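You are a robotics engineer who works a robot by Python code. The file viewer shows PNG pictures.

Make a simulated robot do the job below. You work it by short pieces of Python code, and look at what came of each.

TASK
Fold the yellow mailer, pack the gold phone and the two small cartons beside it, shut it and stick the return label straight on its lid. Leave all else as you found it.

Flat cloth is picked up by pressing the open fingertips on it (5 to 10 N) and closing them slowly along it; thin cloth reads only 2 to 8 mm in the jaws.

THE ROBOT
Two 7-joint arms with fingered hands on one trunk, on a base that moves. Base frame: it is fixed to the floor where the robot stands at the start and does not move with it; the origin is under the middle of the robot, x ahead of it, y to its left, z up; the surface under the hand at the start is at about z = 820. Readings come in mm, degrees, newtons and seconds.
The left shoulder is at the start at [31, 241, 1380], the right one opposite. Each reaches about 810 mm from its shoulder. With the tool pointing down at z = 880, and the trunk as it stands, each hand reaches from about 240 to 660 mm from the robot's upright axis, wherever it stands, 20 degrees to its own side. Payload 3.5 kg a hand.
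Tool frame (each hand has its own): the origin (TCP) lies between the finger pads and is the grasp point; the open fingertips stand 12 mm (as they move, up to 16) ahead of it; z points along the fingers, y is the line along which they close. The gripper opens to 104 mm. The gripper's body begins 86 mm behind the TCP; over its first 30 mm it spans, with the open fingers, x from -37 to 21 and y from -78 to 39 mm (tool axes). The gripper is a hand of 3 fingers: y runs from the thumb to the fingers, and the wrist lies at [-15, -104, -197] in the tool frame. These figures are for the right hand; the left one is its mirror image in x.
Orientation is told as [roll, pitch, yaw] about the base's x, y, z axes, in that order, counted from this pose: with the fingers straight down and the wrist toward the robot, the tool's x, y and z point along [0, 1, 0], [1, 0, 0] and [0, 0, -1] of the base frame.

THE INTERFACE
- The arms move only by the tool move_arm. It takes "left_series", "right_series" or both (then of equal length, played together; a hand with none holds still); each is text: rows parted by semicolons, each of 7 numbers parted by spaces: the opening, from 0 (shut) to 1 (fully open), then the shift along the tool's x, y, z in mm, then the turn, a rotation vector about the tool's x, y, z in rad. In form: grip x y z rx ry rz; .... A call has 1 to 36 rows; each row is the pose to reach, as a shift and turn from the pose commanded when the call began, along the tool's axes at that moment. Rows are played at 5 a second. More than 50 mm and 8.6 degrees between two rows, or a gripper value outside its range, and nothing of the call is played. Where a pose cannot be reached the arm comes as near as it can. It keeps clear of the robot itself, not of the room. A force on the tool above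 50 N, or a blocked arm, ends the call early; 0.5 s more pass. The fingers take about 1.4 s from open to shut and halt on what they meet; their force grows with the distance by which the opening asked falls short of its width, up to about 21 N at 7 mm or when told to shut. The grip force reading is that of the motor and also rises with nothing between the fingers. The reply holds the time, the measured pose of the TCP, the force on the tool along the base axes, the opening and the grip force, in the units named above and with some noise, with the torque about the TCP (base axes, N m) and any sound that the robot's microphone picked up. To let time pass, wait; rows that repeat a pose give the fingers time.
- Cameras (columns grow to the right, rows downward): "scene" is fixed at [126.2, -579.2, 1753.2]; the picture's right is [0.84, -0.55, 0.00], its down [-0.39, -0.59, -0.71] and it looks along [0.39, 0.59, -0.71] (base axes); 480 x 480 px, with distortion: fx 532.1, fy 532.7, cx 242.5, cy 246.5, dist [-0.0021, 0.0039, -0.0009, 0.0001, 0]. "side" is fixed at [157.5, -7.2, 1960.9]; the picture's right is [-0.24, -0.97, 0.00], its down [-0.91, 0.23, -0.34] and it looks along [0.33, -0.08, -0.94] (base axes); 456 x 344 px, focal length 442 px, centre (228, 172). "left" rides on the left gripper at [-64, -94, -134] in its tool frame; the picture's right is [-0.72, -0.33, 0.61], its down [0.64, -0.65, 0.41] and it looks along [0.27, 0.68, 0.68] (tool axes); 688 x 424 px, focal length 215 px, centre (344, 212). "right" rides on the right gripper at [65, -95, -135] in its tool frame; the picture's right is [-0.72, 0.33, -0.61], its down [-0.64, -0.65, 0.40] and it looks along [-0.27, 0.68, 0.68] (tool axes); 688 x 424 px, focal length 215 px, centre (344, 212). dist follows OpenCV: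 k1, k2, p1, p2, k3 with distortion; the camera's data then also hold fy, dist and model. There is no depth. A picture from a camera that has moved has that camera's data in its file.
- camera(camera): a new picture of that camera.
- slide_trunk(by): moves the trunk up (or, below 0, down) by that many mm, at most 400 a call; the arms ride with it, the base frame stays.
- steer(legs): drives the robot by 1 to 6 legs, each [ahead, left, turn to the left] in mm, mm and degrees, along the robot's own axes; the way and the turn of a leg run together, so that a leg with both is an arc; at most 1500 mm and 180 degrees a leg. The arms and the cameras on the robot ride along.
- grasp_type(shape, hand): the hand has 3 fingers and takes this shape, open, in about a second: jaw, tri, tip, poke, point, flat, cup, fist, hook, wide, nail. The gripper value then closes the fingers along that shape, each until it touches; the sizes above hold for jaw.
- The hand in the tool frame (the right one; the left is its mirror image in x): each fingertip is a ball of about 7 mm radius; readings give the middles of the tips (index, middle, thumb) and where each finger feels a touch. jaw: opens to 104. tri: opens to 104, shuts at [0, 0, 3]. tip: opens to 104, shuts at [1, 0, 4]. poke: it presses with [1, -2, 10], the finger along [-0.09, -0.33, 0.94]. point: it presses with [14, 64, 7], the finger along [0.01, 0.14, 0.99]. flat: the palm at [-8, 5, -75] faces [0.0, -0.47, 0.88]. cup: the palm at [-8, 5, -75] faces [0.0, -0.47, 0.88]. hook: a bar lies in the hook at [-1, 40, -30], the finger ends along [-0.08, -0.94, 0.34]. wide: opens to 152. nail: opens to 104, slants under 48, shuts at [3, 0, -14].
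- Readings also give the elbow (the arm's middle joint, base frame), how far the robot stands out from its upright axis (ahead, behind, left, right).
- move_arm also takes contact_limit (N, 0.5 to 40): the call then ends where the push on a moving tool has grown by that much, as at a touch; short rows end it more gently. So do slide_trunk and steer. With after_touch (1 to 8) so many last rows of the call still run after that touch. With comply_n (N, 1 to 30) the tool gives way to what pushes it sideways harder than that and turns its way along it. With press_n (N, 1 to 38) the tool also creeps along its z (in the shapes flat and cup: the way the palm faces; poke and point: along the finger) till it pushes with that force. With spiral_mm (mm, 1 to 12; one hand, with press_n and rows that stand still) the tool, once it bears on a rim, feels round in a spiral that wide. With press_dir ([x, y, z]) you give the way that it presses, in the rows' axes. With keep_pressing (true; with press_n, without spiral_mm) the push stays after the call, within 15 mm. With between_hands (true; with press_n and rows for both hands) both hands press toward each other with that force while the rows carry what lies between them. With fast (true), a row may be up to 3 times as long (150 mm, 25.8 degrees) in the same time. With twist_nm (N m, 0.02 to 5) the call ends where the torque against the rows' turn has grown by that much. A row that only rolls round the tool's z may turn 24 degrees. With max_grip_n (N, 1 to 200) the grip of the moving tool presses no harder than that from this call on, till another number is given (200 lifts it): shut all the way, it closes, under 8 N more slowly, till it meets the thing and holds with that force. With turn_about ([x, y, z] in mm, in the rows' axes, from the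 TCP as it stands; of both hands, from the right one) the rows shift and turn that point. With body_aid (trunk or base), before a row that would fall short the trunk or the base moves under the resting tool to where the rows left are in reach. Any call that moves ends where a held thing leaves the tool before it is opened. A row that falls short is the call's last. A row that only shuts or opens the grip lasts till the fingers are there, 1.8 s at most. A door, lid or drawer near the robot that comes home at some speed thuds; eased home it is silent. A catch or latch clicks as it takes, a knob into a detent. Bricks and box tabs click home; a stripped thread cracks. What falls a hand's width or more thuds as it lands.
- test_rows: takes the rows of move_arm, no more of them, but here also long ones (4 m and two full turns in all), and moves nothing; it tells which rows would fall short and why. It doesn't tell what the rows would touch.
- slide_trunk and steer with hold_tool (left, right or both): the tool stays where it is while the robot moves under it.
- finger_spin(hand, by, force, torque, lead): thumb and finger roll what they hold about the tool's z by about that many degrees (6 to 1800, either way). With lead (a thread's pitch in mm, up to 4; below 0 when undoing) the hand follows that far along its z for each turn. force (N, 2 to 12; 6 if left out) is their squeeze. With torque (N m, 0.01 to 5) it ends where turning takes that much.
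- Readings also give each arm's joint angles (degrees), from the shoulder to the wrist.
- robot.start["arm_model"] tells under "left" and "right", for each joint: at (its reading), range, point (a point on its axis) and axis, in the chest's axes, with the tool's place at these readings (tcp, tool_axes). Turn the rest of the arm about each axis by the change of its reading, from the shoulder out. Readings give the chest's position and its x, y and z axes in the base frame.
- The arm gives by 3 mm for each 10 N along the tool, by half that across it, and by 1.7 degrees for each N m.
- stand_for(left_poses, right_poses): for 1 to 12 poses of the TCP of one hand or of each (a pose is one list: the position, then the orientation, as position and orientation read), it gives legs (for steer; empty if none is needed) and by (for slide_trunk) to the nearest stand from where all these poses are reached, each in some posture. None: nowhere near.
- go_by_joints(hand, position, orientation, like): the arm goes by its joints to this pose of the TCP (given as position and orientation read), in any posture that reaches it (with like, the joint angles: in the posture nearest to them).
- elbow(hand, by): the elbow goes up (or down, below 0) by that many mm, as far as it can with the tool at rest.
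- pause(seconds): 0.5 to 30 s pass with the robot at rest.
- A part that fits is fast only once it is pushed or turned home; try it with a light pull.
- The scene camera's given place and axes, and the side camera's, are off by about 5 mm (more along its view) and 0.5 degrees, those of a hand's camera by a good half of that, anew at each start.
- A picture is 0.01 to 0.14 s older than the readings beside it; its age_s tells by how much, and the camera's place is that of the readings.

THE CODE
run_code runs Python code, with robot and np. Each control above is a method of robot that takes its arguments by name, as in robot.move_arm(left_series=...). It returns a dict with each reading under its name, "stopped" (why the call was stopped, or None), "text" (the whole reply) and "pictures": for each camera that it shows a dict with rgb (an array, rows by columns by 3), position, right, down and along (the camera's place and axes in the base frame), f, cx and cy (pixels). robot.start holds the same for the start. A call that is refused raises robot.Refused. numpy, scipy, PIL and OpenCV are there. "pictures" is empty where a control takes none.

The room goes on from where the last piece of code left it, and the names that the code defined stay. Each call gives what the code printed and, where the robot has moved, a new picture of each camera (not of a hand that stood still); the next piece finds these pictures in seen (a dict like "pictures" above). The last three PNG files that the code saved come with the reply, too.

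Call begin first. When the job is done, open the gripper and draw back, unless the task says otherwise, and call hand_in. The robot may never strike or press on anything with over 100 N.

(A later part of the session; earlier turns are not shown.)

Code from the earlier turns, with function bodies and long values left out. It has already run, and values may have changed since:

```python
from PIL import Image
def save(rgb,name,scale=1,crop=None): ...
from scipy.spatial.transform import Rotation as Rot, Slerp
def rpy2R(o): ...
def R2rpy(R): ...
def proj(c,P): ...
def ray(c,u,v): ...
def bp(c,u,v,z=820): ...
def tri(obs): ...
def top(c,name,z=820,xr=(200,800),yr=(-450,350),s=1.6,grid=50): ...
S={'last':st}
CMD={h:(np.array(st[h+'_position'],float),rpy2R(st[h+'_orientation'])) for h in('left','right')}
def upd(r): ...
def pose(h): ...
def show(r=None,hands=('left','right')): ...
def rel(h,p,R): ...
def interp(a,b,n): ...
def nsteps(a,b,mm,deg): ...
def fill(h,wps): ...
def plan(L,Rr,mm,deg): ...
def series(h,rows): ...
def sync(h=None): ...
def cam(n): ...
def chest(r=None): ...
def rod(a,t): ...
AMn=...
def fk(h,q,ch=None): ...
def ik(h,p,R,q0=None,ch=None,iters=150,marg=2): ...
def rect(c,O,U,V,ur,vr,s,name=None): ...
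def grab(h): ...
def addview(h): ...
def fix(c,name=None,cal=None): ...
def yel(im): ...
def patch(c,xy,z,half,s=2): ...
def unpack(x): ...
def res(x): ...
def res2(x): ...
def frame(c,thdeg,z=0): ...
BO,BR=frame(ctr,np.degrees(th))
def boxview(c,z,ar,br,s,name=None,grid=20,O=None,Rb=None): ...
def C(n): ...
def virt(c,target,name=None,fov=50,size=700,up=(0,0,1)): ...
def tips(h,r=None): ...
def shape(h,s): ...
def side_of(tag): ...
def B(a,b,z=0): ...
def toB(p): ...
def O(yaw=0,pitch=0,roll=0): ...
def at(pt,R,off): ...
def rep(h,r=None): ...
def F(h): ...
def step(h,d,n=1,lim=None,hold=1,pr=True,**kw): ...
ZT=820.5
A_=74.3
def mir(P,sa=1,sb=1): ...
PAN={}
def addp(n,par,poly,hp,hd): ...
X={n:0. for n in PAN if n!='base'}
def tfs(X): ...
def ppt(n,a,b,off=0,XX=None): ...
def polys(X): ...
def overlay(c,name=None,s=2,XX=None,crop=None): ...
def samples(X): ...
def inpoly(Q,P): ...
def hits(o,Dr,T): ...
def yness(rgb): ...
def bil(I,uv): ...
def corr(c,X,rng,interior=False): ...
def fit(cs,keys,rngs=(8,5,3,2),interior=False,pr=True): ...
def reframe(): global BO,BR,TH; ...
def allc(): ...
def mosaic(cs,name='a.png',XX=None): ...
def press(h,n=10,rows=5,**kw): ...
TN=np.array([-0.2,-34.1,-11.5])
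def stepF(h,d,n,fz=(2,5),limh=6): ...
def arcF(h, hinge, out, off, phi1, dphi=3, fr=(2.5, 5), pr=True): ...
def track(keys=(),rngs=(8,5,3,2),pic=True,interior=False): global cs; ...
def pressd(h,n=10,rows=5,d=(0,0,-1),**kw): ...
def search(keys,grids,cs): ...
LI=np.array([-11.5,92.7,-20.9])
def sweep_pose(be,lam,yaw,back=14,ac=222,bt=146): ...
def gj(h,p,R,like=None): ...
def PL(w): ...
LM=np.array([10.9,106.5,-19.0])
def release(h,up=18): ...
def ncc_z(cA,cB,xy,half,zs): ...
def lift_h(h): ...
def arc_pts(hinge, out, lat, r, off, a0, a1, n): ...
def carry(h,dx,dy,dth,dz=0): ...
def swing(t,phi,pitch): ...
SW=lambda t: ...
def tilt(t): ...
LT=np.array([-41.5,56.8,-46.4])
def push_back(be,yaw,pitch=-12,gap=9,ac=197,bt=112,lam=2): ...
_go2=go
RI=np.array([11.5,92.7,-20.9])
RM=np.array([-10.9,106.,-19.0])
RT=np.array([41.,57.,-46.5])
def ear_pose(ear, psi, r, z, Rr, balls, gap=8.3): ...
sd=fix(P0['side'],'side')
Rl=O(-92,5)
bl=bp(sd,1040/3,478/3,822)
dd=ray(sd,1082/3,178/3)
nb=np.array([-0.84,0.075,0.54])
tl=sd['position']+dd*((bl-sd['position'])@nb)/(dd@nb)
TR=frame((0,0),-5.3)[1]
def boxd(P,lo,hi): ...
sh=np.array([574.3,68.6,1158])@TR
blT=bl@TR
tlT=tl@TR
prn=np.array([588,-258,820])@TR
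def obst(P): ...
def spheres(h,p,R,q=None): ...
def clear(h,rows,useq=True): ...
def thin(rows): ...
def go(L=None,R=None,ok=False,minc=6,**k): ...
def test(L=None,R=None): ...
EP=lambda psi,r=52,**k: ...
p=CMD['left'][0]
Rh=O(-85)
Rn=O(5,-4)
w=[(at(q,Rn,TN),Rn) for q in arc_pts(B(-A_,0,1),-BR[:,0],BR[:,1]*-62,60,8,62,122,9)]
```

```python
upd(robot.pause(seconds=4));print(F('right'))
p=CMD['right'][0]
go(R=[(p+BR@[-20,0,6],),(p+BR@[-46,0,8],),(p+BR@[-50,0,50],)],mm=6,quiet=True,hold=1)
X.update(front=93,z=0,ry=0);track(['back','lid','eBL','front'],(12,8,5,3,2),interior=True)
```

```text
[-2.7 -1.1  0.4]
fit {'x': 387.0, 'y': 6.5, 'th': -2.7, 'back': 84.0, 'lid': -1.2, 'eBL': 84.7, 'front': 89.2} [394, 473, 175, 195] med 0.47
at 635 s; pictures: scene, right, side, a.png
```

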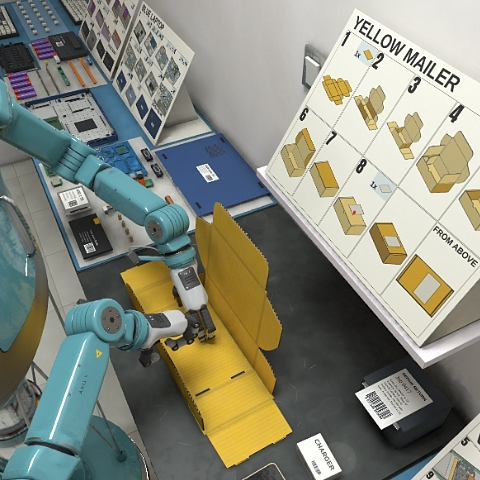

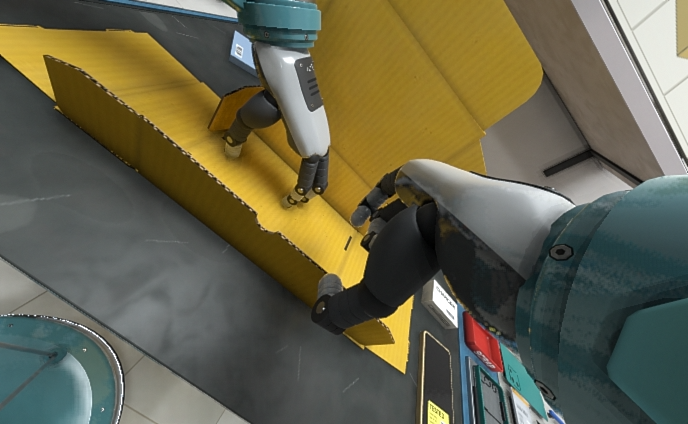

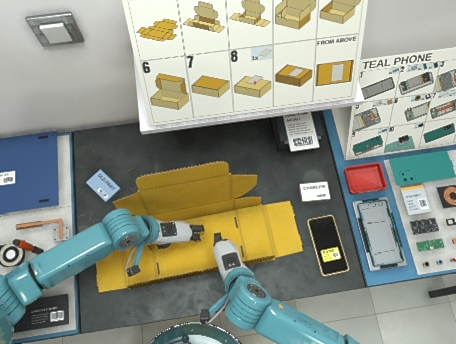

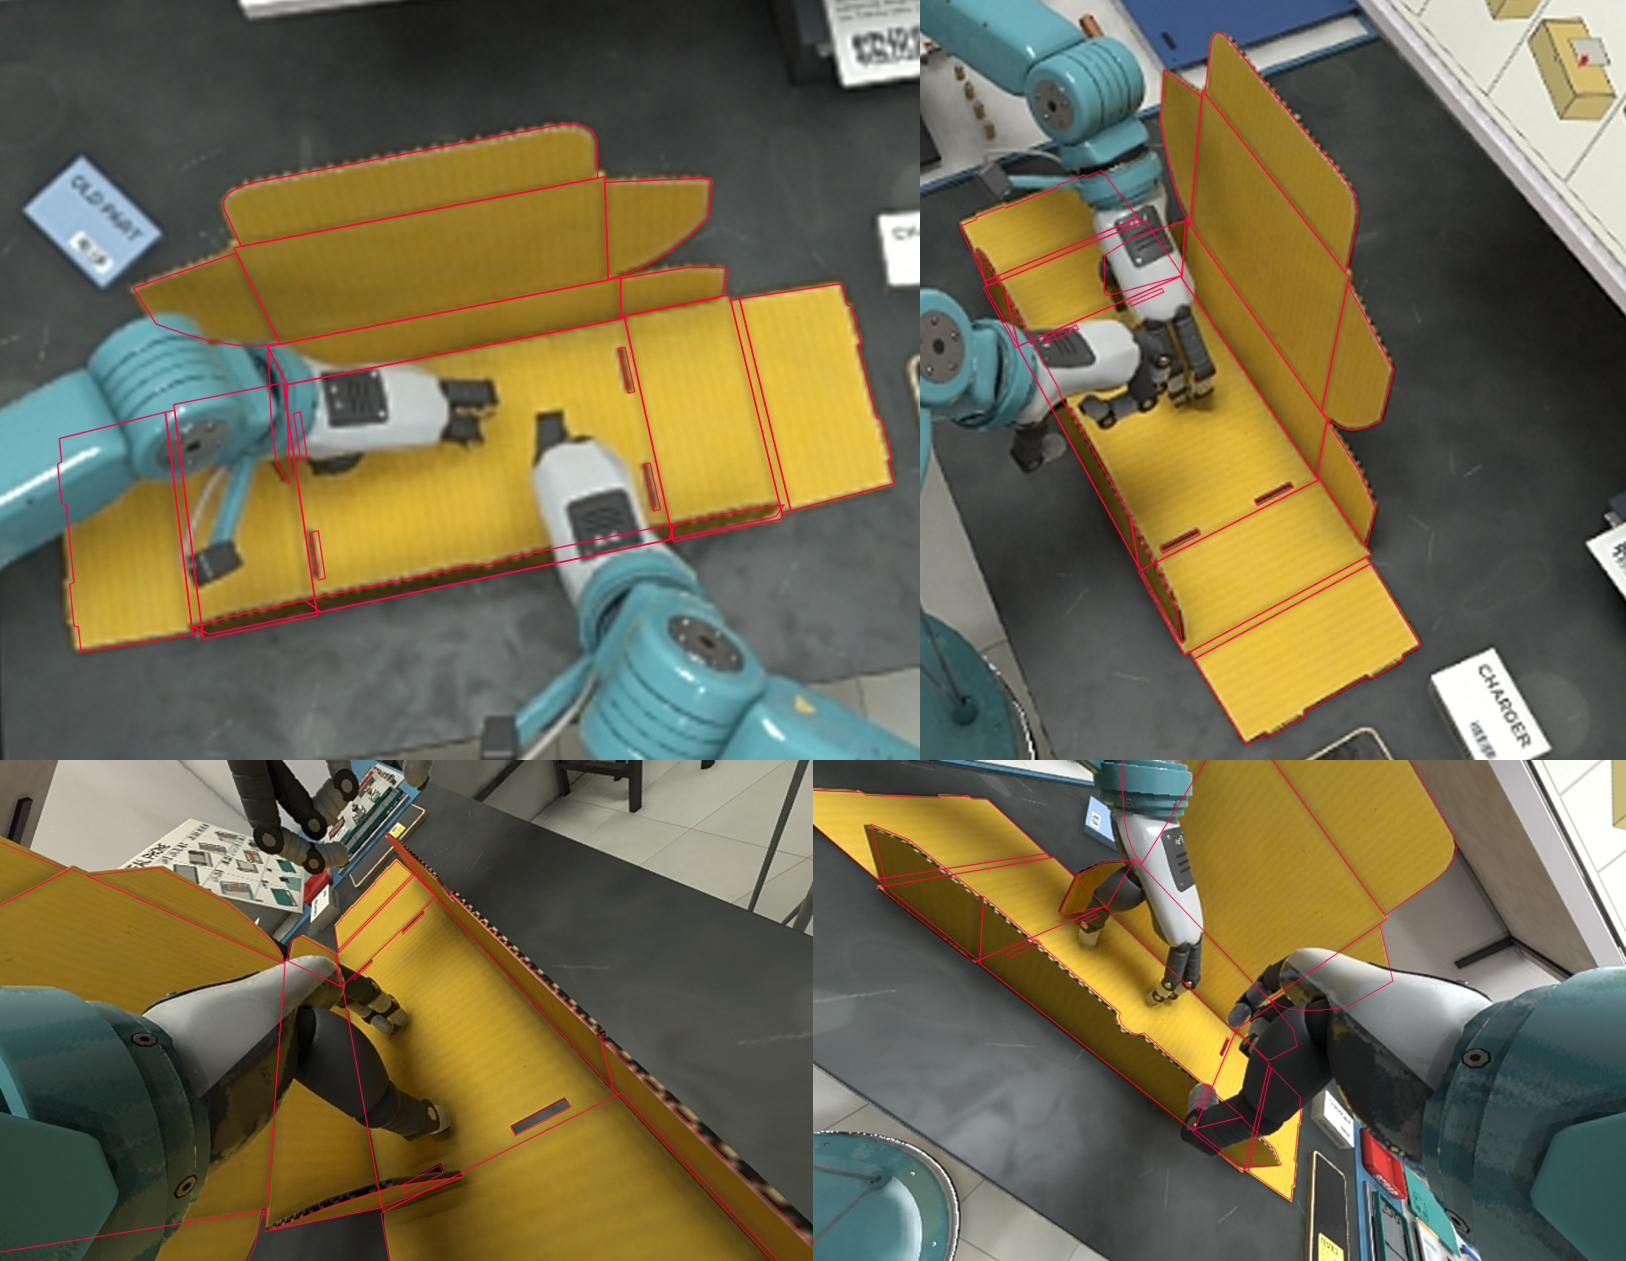

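```python
import inspect
reframe()
print(X)
```

```text
{'front': 89.20771300432459, 'back': 83.96990683232995, 'lid': -1.1728983662060077, 'tuck': -1.5094367726033622, 'dustL': -0.5200508688049921, 'eFL': 0.0, 'eBL': 84.74906275640255, 'sideL': 0, 'stripL': 0.0, 'inL': 0.0, 'dustR': 0, 'eFR': 0.0, 'eBR': 0.0, 'sideR': 0, 'stripR': 0.0, 'inR': 0.0, 'x': 387.0236875844677, 'y': 6.518436993011714, 'th': -2.6942818535224498, 'z': 0, 'rx': 0, 'ry': 0}
at 635 s; pictures: none, as the robot has not moved
```

```python
track(['front','back','eBL','lid'])
print({k:round(v,1) for k,v in X.items()})
print(PAN)
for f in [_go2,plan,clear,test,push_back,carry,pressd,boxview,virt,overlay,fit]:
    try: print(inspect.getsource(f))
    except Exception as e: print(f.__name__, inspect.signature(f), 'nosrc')
print(LI,LM,LT,RI,RM,RT)
rep('left');rep('right')
```

```text
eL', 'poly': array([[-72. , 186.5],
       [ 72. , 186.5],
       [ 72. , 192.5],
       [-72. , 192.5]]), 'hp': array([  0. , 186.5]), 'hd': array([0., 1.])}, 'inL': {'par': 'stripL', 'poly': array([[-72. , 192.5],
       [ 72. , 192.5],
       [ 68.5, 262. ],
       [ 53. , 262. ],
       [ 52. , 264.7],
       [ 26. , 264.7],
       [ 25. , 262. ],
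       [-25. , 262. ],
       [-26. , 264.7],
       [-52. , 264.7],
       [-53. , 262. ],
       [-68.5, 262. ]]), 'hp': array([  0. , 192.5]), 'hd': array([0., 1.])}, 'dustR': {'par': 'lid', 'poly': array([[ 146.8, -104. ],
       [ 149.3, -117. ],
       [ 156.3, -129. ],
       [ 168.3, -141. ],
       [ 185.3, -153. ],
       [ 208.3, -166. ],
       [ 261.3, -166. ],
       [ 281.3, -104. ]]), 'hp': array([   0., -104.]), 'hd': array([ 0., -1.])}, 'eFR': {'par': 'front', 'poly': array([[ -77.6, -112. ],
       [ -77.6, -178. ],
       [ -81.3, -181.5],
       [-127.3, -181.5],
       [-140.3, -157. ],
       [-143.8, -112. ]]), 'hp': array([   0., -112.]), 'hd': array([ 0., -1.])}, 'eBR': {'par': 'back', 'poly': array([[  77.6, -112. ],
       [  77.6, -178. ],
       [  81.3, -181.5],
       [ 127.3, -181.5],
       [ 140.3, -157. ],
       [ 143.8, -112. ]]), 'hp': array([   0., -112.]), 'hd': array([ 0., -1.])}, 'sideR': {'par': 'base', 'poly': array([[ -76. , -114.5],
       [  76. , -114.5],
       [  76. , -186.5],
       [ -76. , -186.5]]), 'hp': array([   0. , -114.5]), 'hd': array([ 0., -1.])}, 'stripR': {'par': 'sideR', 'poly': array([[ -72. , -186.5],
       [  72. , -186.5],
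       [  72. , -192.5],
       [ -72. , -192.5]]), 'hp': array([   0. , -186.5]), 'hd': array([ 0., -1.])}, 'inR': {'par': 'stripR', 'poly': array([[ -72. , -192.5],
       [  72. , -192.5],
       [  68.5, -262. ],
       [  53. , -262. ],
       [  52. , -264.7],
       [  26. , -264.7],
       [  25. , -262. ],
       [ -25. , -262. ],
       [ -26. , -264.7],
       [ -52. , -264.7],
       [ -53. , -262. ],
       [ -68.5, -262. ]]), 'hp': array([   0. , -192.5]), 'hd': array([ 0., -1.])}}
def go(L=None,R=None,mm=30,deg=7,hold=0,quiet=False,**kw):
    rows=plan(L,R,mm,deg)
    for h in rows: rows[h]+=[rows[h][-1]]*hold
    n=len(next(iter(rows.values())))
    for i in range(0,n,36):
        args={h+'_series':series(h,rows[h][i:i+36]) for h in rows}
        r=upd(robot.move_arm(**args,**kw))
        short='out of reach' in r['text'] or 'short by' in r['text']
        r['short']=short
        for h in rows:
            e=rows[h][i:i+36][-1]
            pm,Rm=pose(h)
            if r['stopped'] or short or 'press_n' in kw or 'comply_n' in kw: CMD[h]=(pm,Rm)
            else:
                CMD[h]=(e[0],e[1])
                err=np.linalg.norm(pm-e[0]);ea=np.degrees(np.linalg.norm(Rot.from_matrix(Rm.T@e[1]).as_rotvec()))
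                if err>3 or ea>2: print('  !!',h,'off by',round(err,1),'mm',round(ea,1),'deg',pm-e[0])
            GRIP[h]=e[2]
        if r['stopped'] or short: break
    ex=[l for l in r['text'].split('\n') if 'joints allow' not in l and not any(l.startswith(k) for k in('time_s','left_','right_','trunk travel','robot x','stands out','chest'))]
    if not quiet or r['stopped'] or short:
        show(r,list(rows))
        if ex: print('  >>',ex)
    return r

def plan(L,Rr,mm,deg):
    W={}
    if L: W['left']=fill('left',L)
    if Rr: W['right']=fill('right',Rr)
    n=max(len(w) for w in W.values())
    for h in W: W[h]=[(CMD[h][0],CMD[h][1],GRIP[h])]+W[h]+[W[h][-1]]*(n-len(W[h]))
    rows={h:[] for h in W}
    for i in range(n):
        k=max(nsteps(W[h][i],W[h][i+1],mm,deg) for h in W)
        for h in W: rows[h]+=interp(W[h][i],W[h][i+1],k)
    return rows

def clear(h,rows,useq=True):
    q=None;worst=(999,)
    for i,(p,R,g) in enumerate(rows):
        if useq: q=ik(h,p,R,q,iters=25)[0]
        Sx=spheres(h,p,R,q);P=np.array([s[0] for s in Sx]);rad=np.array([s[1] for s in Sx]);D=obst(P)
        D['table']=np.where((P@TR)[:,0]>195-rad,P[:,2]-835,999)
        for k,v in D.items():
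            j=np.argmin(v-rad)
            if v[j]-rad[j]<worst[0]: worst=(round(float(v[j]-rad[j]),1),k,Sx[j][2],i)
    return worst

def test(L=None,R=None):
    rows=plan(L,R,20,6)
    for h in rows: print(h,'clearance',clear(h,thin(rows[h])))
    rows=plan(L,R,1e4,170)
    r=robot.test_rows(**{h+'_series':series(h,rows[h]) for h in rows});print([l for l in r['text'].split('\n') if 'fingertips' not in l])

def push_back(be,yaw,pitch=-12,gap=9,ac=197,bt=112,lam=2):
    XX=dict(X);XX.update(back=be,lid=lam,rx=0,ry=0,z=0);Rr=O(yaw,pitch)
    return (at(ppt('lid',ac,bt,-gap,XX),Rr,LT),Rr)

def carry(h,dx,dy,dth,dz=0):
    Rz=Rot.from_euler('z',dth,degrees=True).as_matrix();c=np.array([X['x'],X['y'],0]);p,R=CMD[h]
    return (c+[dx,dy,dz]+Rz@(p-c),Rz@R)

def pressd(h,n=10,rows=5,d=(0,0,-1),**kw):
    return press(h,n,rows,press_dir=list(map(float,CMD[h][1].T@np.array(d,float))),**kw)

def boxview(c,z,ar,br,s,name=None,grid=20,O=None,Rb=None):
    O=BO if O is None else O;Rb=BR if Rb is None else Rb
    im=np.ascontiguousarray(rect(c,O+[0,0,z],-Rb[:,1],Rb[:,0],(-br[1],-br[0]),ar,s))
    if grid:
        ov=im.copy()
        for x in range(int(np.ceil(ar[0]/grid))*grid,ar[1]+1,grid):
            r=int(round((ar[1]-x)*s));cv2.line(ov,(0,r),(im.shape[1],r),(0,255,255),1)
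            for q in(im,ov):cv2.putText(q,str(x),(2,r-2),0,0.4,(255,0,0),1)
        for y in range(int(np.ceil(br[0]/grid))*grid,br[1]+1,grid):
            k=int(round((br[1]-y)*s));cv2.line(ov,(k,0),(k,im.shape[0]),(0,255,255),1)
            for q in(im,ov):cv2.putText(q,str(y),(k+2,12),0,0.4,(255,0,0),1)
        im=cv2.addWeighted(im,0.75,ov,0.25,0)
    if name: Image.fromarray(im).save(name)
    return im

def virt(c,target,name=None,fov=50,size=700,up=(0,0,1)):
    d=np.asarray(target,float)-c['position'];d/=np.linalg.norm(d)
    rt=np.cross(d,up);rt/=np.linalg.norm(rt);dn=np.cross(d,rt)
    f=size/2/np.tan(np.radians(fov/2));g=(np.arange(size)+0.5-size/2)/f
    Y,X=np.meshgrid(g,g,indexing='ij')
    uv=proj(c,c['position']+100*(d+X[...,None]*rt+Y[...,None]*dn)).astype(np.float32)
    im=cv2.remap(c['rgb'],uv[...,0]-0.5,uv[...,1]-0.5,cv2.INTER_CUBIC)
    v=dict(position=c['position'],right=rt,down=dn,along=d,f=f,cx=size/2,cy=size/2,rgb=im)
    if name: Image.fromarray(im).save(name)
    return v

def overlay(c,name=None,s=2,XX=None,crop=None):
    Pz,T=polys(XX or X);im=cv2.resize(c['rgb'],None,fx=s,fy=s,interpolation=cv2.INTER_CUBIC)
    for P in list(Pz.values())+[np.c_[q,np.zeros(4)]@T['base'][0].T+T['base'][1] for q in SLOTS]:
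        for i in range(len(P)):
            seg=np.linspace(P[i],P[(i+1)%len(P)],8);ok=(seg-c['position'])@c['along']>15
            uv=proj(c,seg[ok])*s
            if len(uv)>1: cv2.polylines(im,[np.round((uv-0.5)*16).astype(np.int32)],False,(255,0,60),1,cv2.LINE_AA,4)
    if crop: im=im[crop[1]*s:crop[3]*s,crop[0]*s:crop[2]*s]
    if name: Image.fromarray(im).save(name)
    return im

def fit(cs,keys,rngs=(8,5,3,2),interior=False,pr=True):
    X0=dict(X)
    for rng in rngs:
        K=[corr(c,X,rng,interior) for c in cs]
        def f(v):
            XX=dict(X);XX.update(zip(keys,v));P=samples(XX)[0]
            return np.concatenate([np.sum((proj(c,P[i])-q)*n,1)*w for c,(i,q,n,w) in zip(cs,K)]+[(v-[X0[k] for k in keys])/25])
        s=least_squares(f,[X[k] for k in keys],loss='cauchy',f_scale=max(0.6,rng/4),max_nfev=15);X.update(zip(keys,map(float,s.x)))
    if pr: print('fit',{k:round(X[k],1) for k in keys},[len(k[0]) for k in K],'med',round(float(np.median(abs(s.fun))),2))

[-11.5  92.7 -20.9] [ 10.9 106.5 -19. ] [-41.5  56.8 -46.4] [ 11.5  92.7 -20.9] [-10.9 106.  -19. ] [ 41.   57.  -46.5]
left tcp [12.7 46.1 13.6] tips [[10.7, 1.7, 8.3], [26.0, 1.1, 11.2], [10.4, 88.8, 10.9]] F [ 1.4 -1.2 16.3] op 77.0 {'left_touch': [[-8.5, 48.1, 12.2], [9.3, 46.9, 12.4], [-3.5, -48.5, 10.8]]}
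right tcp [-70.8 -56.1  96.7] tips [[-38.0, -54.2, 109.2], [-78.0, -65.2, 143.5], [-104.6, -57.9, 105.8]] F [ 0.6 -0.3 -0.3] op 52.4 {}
at 635 s; pictures: a.png
```

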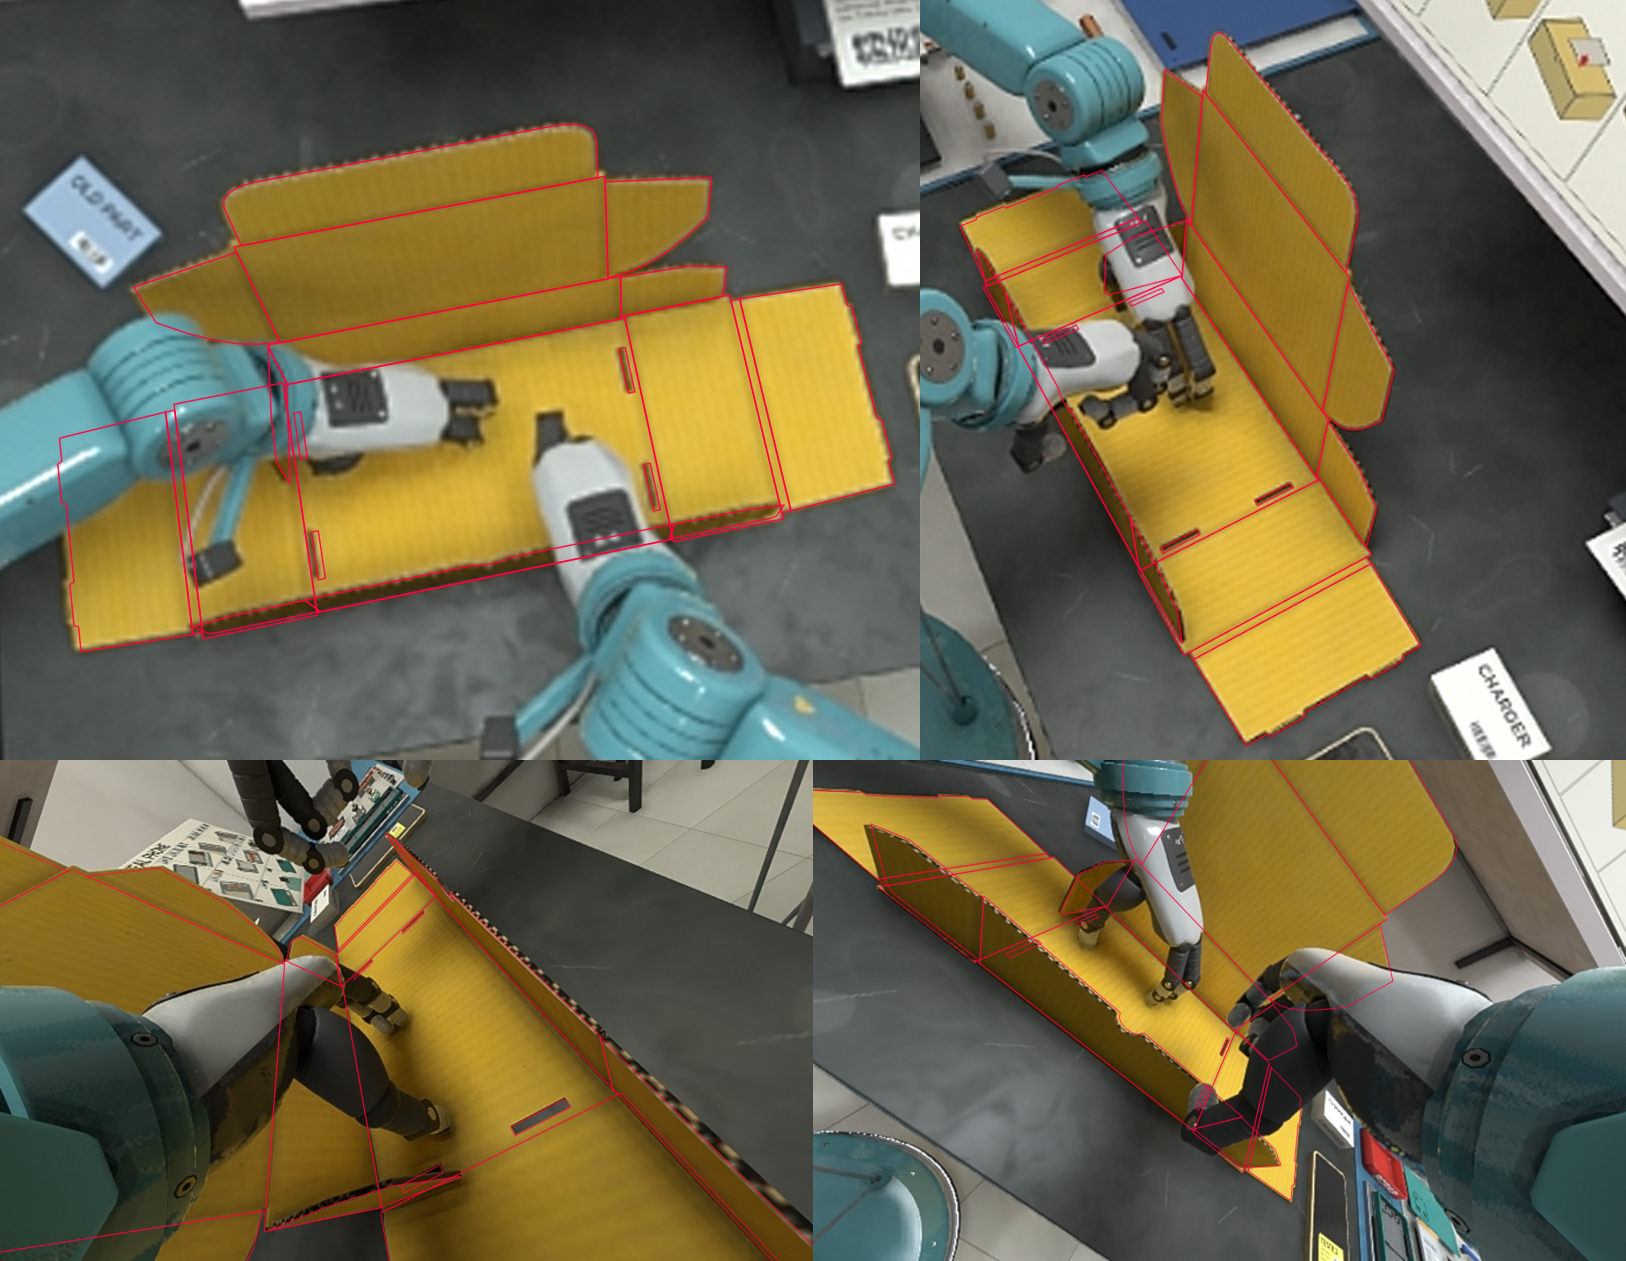

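```python
print({k:v for k,v in S['last'].items() if k not in('pictures','text')})
cs=allc();d={c['name']:c for c in cs}
ims=[boxview(d['scene'],ZT+z,(-180,140),(-400,-200),3) for z in(8,21)]+[boxview(d['side'],ZT+8,(-180,140),(-400,-200),3)]
Image.fromarray(np.hstack(ims)).save('a.png')
wF=[ear_pose('eFR',psi,60,28,O(60,15),[RM,RI]) for psi in(-8,50,115)]
wB=[ear_pose('eBR',psi,52,36,O(92,5),[RI,RM]) for psi in(-8,50,113)]
Rn=O(115,-9);wN=[(at(B(10,-272,7.5),Rn,TN),Rn),(at(B(10,-215,120),Rn,TN),Rn)]
wR=[(B(0,-185,125),O(90,0)),(B(0,-112,30),O(90,0))]
r=robot.stand_for(right_poses=PL(wF+wB+wN+wR),left_poses=PL([pose('left')]));print(r['text'])
```

```text
{'stopped': None, 'time_s': 634.8, 'left_position': [401.9, 52.0, 834.1], 'left_orientation': [0.0, -0.1, -89.2], 'left_contact_force': [1.3, -1.3, 16.3], 'left_still pressing with': 16, 'left_ft_torque': [0.1, 0.03, 0.01], 'left_opening': 77.0, 'left_finger_force': 0.5, 'left_shape': 'jaw', 'left_fingertips': [[-4.7, 44.2, 5.4], [10.5, 45.8, 2.5], [0.3, -42.7, 2.6]], 'left_touch': [[-8.5, 48.1, 12.2], [9.3, 46.9, 12.4], [-3.5, -48.5, 10.8]], 'left_joint angles': [22.1, 33.2, -47.4, 96.7, 49.3, -50.9, -21.9], 'left_elbow': [317.6, 414.0, 1074.6], 'right_position': [313.7, -46.2, 917.2], 'right_orientation': [-0.2, -4.0, 0.5], 'right_contact_force': [0.6, -0.3, -0.3], 'right_ft_torque': [0.01, -0.03, 0.0], 'right_opening': 52.4, 'right_finger_force': 0.0, 'right_shape': 'nail', 'right_fingertips': [[0.0, 33.6, -10.2], [-8.8, -4.4, -47.2], [0.1, -33.2, -11.4]], 'right_joint angles': [36.9, 27.3, -74.1, 117.3, 8.9, -71.6, 51.2], 'right_elbow': [-0.9, -258.1, 1085.0], "right joints allow a turn about the tool's z of": [70.0, -230.0], 'trunk travel left (down, up)': [-411.0, 343.0], 'robot x, y, heading': [0.5, 150.6, -29.8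], 'stands out': [452.0, 240.0, 465.0, 419.0], 'chest position': [17.5, 140.1, 1316.6], 'chest axes': [[0.867, -0.4953, -0.055], [0.4961, 0.8683, 0.0003], [0.0476, -0.0275, 0.9985]], 'short': False}
legs: [[150.0, 0.0, 0.0]]
by: -100.0
at 635 s; pictures: scene, side, a.png
```

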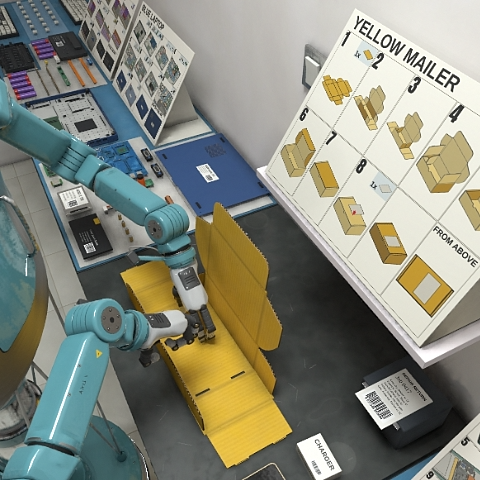

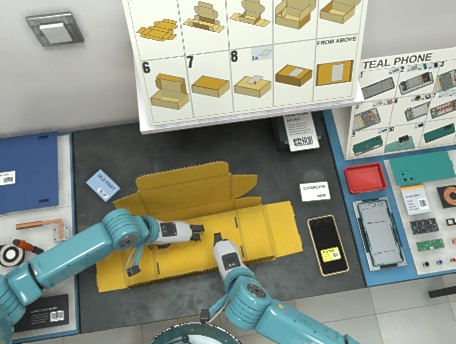

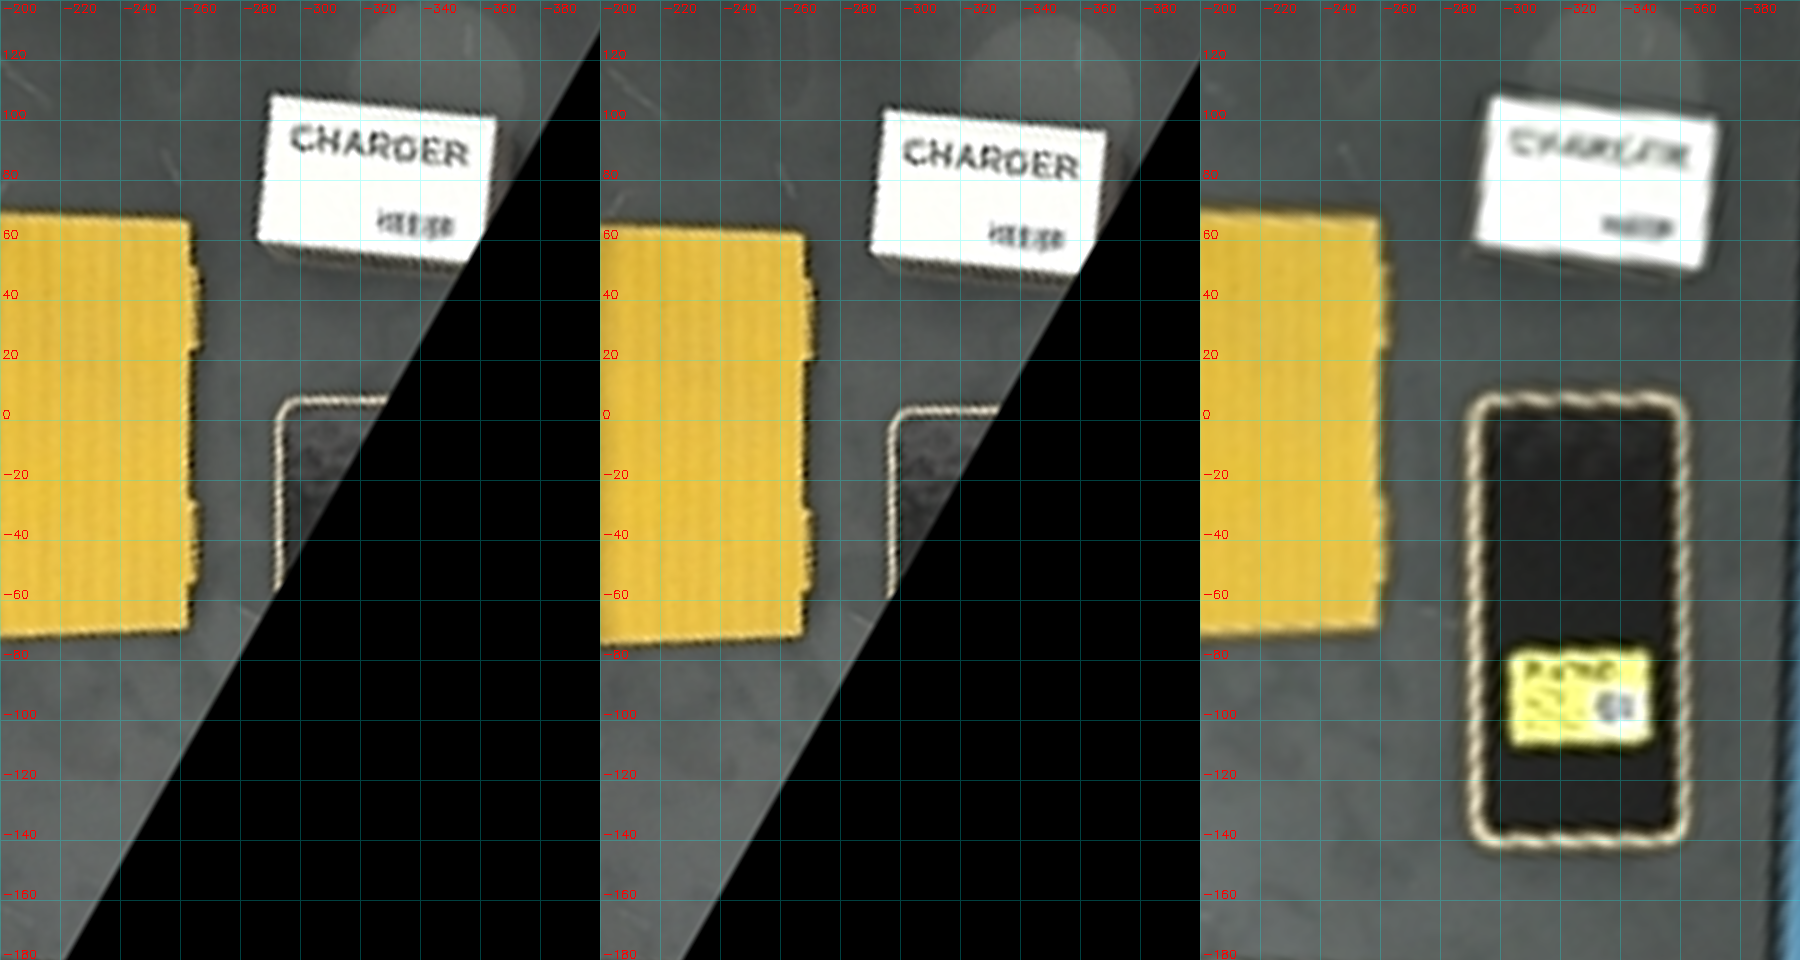

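```python
def chest_at(x,y,hd,z):
    r=S['last'];x0,y0,h0=r['robot x, y, heading'];cp,cR=chest()
    Rz=Rot.from_euler('z',hd-h0,degrees=True).as_matrix()
    return (np.array([x,y,0])+Rz@(cp-[x0,y0,0])+[0,0,z-cp[2]],Rz@cR)
def evalst(st,WL,WR):
    ch=chest_at(*st);out=[]
    for h,W in(('left',WL),('right',WR)):
        q=np.array([25,35,-45,100,40,-55,0.]);m=AMn[h];res=[]
        for p,R in W:
            q,e,ea,pts=ik(h,p,R,q,ch)
            mg=np.minimum(q-m['lo'],m['hi']-q)
            res.append((round(e),int(mg.min()),int(mg.argmin()),int(q[3])))
        out.append(res)
    return out
for st in[(0,0,0,1317),(0,-60,10,1317),(-5,-115,24,1317),(0,-60,10,1280),(0,-100,10,1300)]:
    print(st,evalst(st,[pose('left')],wF+wB+wN+wR))
```

```text
(0, 0, 0, 1317) [[(0, 47, 1, 80)], [(0, 13, 3, 130), (0, 21, 3, 122), (0, 25, 3, 118), (0, 45, 5, 58), (0, 49, 5, 76), (0, 52, 5, 84), (0, 37, 5, 66), (0, 36, 5, 90), (0, 36, 3, 107), (0, 51, 3, 92)]]
(0, -60, 10, 1317) [[(0, 42, 1, 70)], [(0, 7, 3, 136), (0, 14, 3, 129), (0, 19, 3, 124), (0, 53, 5, 75), (0, 53, 3, 90), (0, 47, 3, 96), (0, 50, 5, 81), (0, 42, 3, 101), (0, 26, 3, 117), (0, 44, 3, 99)]]
(-5, -115, 24, 1317) [[(0, 24, 1, 42)], [(0, 3, 3, 140), (0, 9, 3, 134), (0, 14, 3, 129), (0, 53, 3, 90), (0, 42, 3, 101), (0, 37, 3, 106), (0, 50, 3, 93), (0, 31, 3, 112), (0, 17, 3, 126), (0, 36, 3, 107)]]
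(0, -60, 10, 1280) [[(0, 44, 1, 78)], [(4, 2, 3, 142), (0, 8, 3, 135), (0, 13, 3, 130), (0, 61, 5, 82), (0, 47, 3, 96), (0, 41, 3, 102), (0, 48, 4, 88), (0, 37, 3, 106), (0, 22, 3, 121), (0, 37, 3, 106)]]
(0, -100, 10, 1300) [[(0, 48, 1, 74)], [(0, 5, 3, 138), (0, 12, 3, 131), (0, 19, 3, 124), (0, 52, 5, 80), (0, 50, 3, 93), (0, 45, 3, 98), (0, 51, 5, 86), (0, 40, 3, 103), (0, 25, 3, 118), (0, 43, 3, 100)]]
at 635 s; pictures: none, as the robot has not moved
```

```python
go(R=[(B(-90,-130,140),O(15,5))],quiet=True)
def drive_to(x,y,hd,hold='both',turn_first=True):
    x0,y0,h0=S['last']['robot x, y, heading']
    dh=hd-h0;hh=np.radians(hd if turn_first else h0);dx,dy=x-x0,y-y0
    sh_=[float(dx*np.cos(hh)+dy*np.sin(hh)),float(-dx*np.sin(hh)+dy*np.cos(hh)),0.]
    legs=[[0.,0.,float(dh)],sh_] if turn_first else [sh_,[0.,0.,float(dh)]]
    legs=[l for l in legs if max(map(abs,l))>0.8]
    kw={} if hold is None else dict(hold_tool=hold)
    r=upd(robot.steer(legs=legs,**kw));print(r['stopped'],r['robot x, y, heading'],r['chest position'],[l for l in r['text'].split('\n') if 'leant' in l or 'bump' in l or 'short' in l])
    for h in('left','right'): print(h,r[h+'_joint angles'],r[h+'_elbow'])
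    return r
r=drive_to(0,0,0,turn_first=False) if False else None
r=drive_to(0,75,-15,turn_first=True)
r=drive_to(0,0,0,turn_first=True)
sync('right');rep('left');rep('right')
```

```text
None [2.8, 77.9, -15.0] [17.4, 69.0, 1317.4] []
left [28.6, 29.0, -52.4, 90.4, 59.6, -54.2, -38.1] [263.5, 383.7, 1075.3]
right [40.1, 44.4, -70.0, 134.3, 24.8, -80.0, 52.4] [71.7, -391.0, 1136.0]
None [-3.7, 78.6, -3.3] [18.2, 75.2, 1317.3] ['cut short: leg 1']
left [36.1, 15.6, -57.7, 77.6, 61.8, -57.7, -46.9] [231.5, 360.0, 1072.9]
right [31.8, 57.5, -66.8, 143.2, 18.8, -79.4, 62.8] [111.1, -411.9, 1160.9]
left tcp [12.5 46.3 13.4] tips [[8.9, 0.5, 9.1], [26.1, 0.3, 10.9], [11.7, 90.3, 10.2]] F [ 0.3 -2.8 16.7] op 77.4 {'left_touch': [[-9.2, 49.6, 10.9], [8.8, 47.7, 11.5], [-2.5, -50.2, 11.4]]}
right tcp [ -91.  -128.1  137.7] tips [[-57.8, -119.2, 145.0], [-89.1, -136.6, 185.1], [-122.0, -136.4, 151.9]] F [ 0.2 -0.5 -0.4] op 52.4 {}
at 643 s; pictures: scene, right, side
```

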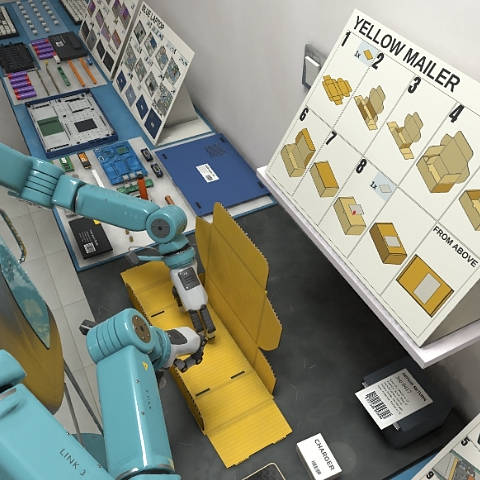

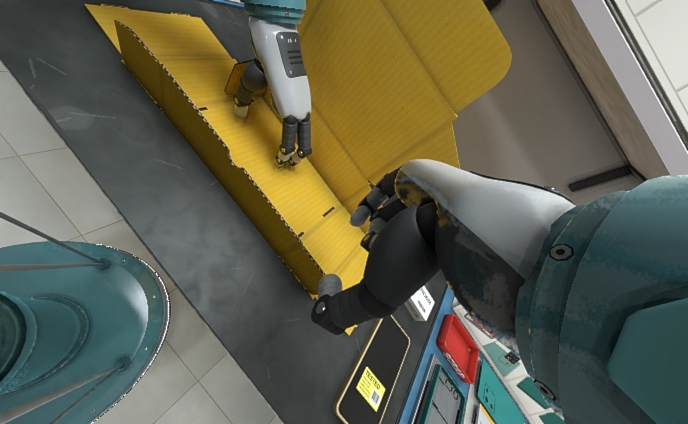

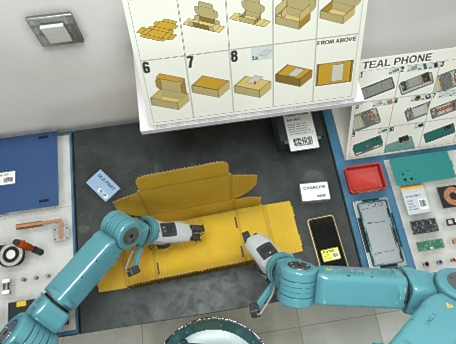

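```python
go(R=[(B(-70,-200,130),O(60,15))],quiet=True)
r=drive_to(0,0,0,turn_first=True)
sync('right');shape('right','flat');sync('right')
rep('left');rep('right')
track(['front','back','eBL','lid']);reframe()
wF=[ear_pose('eFR',psi,58,28,O(60,15),[RM,RI]) for psi in np.arange(-10,116,7)]
test(R=[(wF[0][0]+[0,0,70],wF[0][1])]+wF)
print(toB(wF[0][0]),[toB(wF[0][0]+wF[0][1]@b) for b in(RI,RM,RT)])
print(toB(wF[-1][0]),[toB(wF[-1][0]+wF[0][1]@b) for b in(RI,RM,RT)])
```

```text
None [5.3, 3.9, -0.2] [22.3, -1.0, 1317.4] []
left [34.7, 23.1, -55.5, 81.5, 68.4, -60.1, -55.0] [208.7, 338.4, 1080.1]
right [46.5, 59.6, -71.6, 131.7, 53.5, -66.3, 12.7] [171.0, -487.5, 1194.1]
left tcp [13.7 46.9 14.5] tips [[9.9, 1.1, 10.2], [26.6, -0.4, 11.3], [11.5, 90.5, 11.3]] F [-0.7 -5.3 17.2] op 77.1 {'left_touch': [[-8.8, 49.9, 10.5], [9.1, 47.7, 11.1], [-4.0, -48.2, 10.9]]}
right tcp [ -69.8 -197.5  129.6] tips [[-31.7, -109.9, 125.0], [-10.3, -118.5, 116.2], [-83.5, -119.1, 161.1]] F [-0.   0.5  0.6] op 95.8 {}
fit {'x': 387.4, 'y': 8.0, 'th': -2.8, 'front': 89.9, 'back': 83.7, 'eBL': 84.4, 'lid': -0.7} [236, 241, 163, 212] med 0.32
right clearance (73.5, 'table', 'palm', 5)
['every row is in reach']
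[-155.6 -255.2   38.1] [array([-118.1, -167.2,   34.3]), array([ -92.5, -167.7,   29. ]), array([-157.6, -176.6,   68.2])]
[ -77.  -196.8   38.1] [array([ -39.5, -108.8,   34.3]), array([ -13.9, -109.3,   29. ]), array([ -78.9, -118.2,   68.2])]
at 649 s; pictures: scene, right, side, a.png
```

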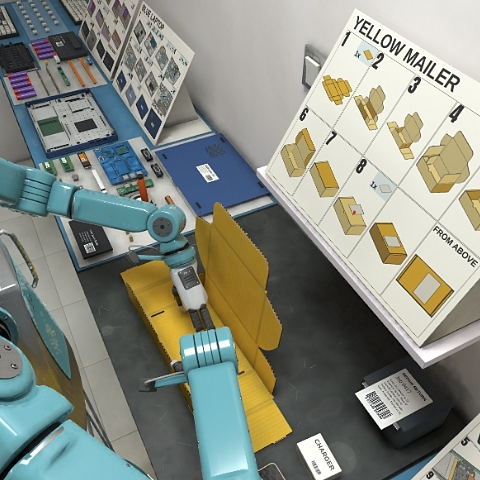

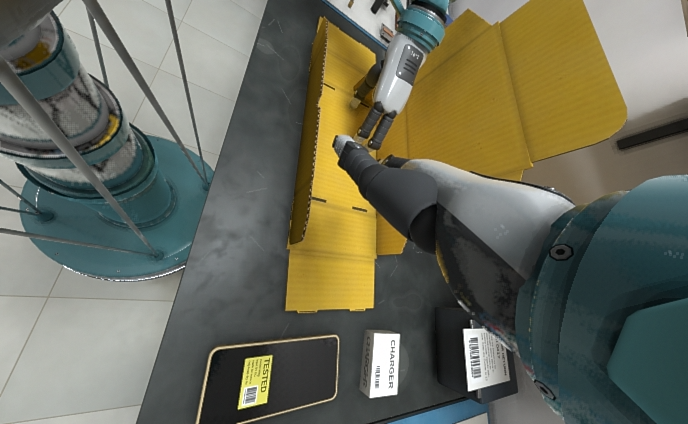

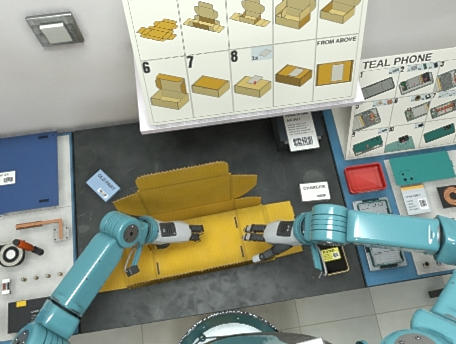

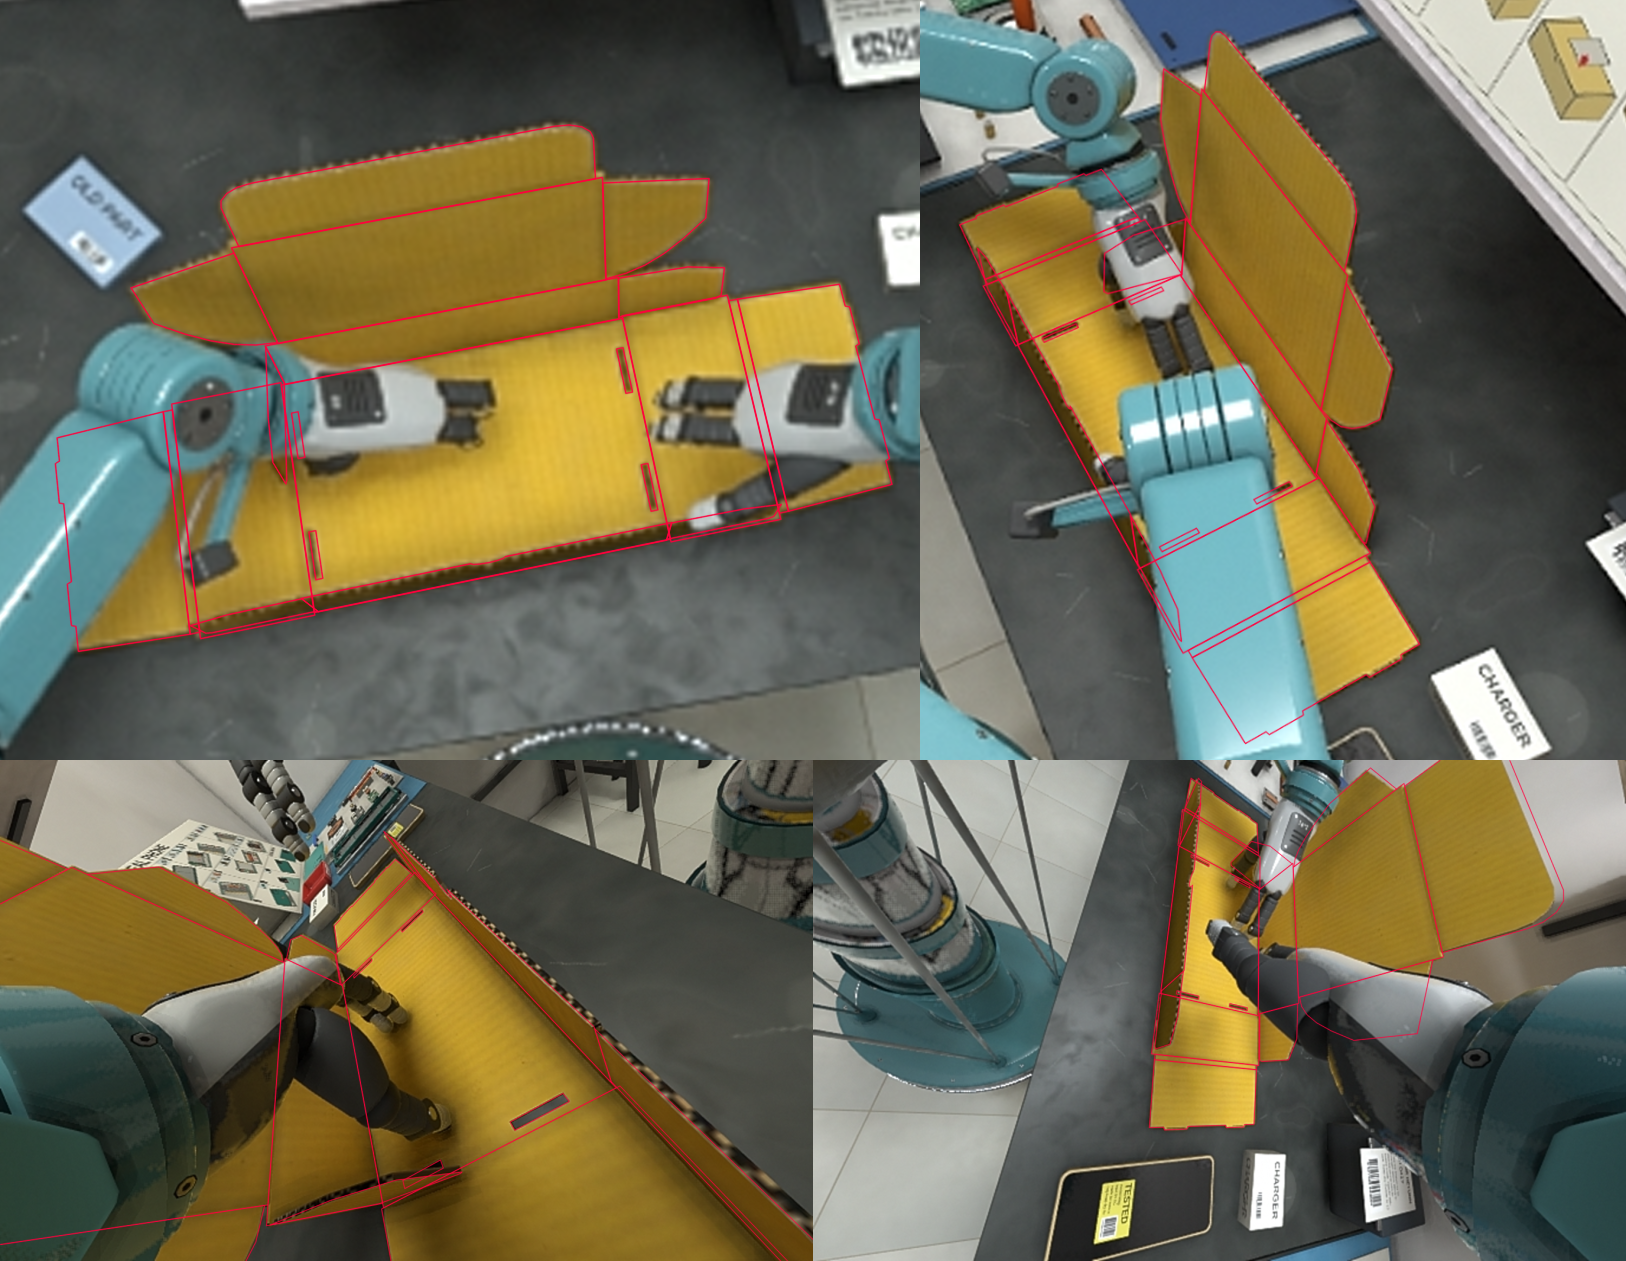

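```python
ps=list(np.arange(-10,112,7))+[114]
wF=[ear_pose('eFR',psi,58,30,O(np.interp(psi,[0,114],[58,80]),15),[RM,RI]) for psi in ps]
print([np.round(toB(wF[-1][0]+wF[-1][1]@b)) for b in(RI,RM,RT)])
go(R=[(wF[0][0]+[0,0,80],wF[0][1]),wF[0]],quiet=True,hold=1);rep('right')
for i in range(1,len(wF),3):
    go(R=wF[i:i+3],quiet=True,hold=1);print(ps[min(i+2,len(ps)-1)],F('right'),S['last'].get('right_touch'))
X['eFR']=112
track(['front','eFR'],(12,8,5,3,2))
```

```text
[array([ -41., -106.,   36.]), array([-17., -98.,  31.]), array([ -75., -129.,   70.])]
t 651.0 stopped None
  right [229.9, -231.6, 942.6] [0.2, 15.0, 55.9] F [-0.2, -0.6, -0.2] op 0.1 gf 0.0
  >> ['right hand out of reach, approached as far as the arm can: row 4 (row 4: joint 4 at its end (1 is at the shoulder); short by 14.0 mm and 0.0 degrees)']
Traceback (most recent call last):
  File "code82", line 4, in <module>
    go(R=[(wF[0][0]+[0,0,80],wF[0][1]),wF[0]],quiet=True,hold=1);rep('right')
    ~~^^^^^^^^^^^^^^^^^^^^^^^^^^^^^^^^^^^^^^^^^^^^^^^^^^^^^^^^^^
  File "code71", line 48, in go
    if r['short'] and not ok: raise RuntimeError('fell short')
                              ^^^^^^^^^^^^^^^^^^^^^^^^^^^^^^^^
RuntimeError: fell short
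at 651 s; pictures: scene, right, side
```

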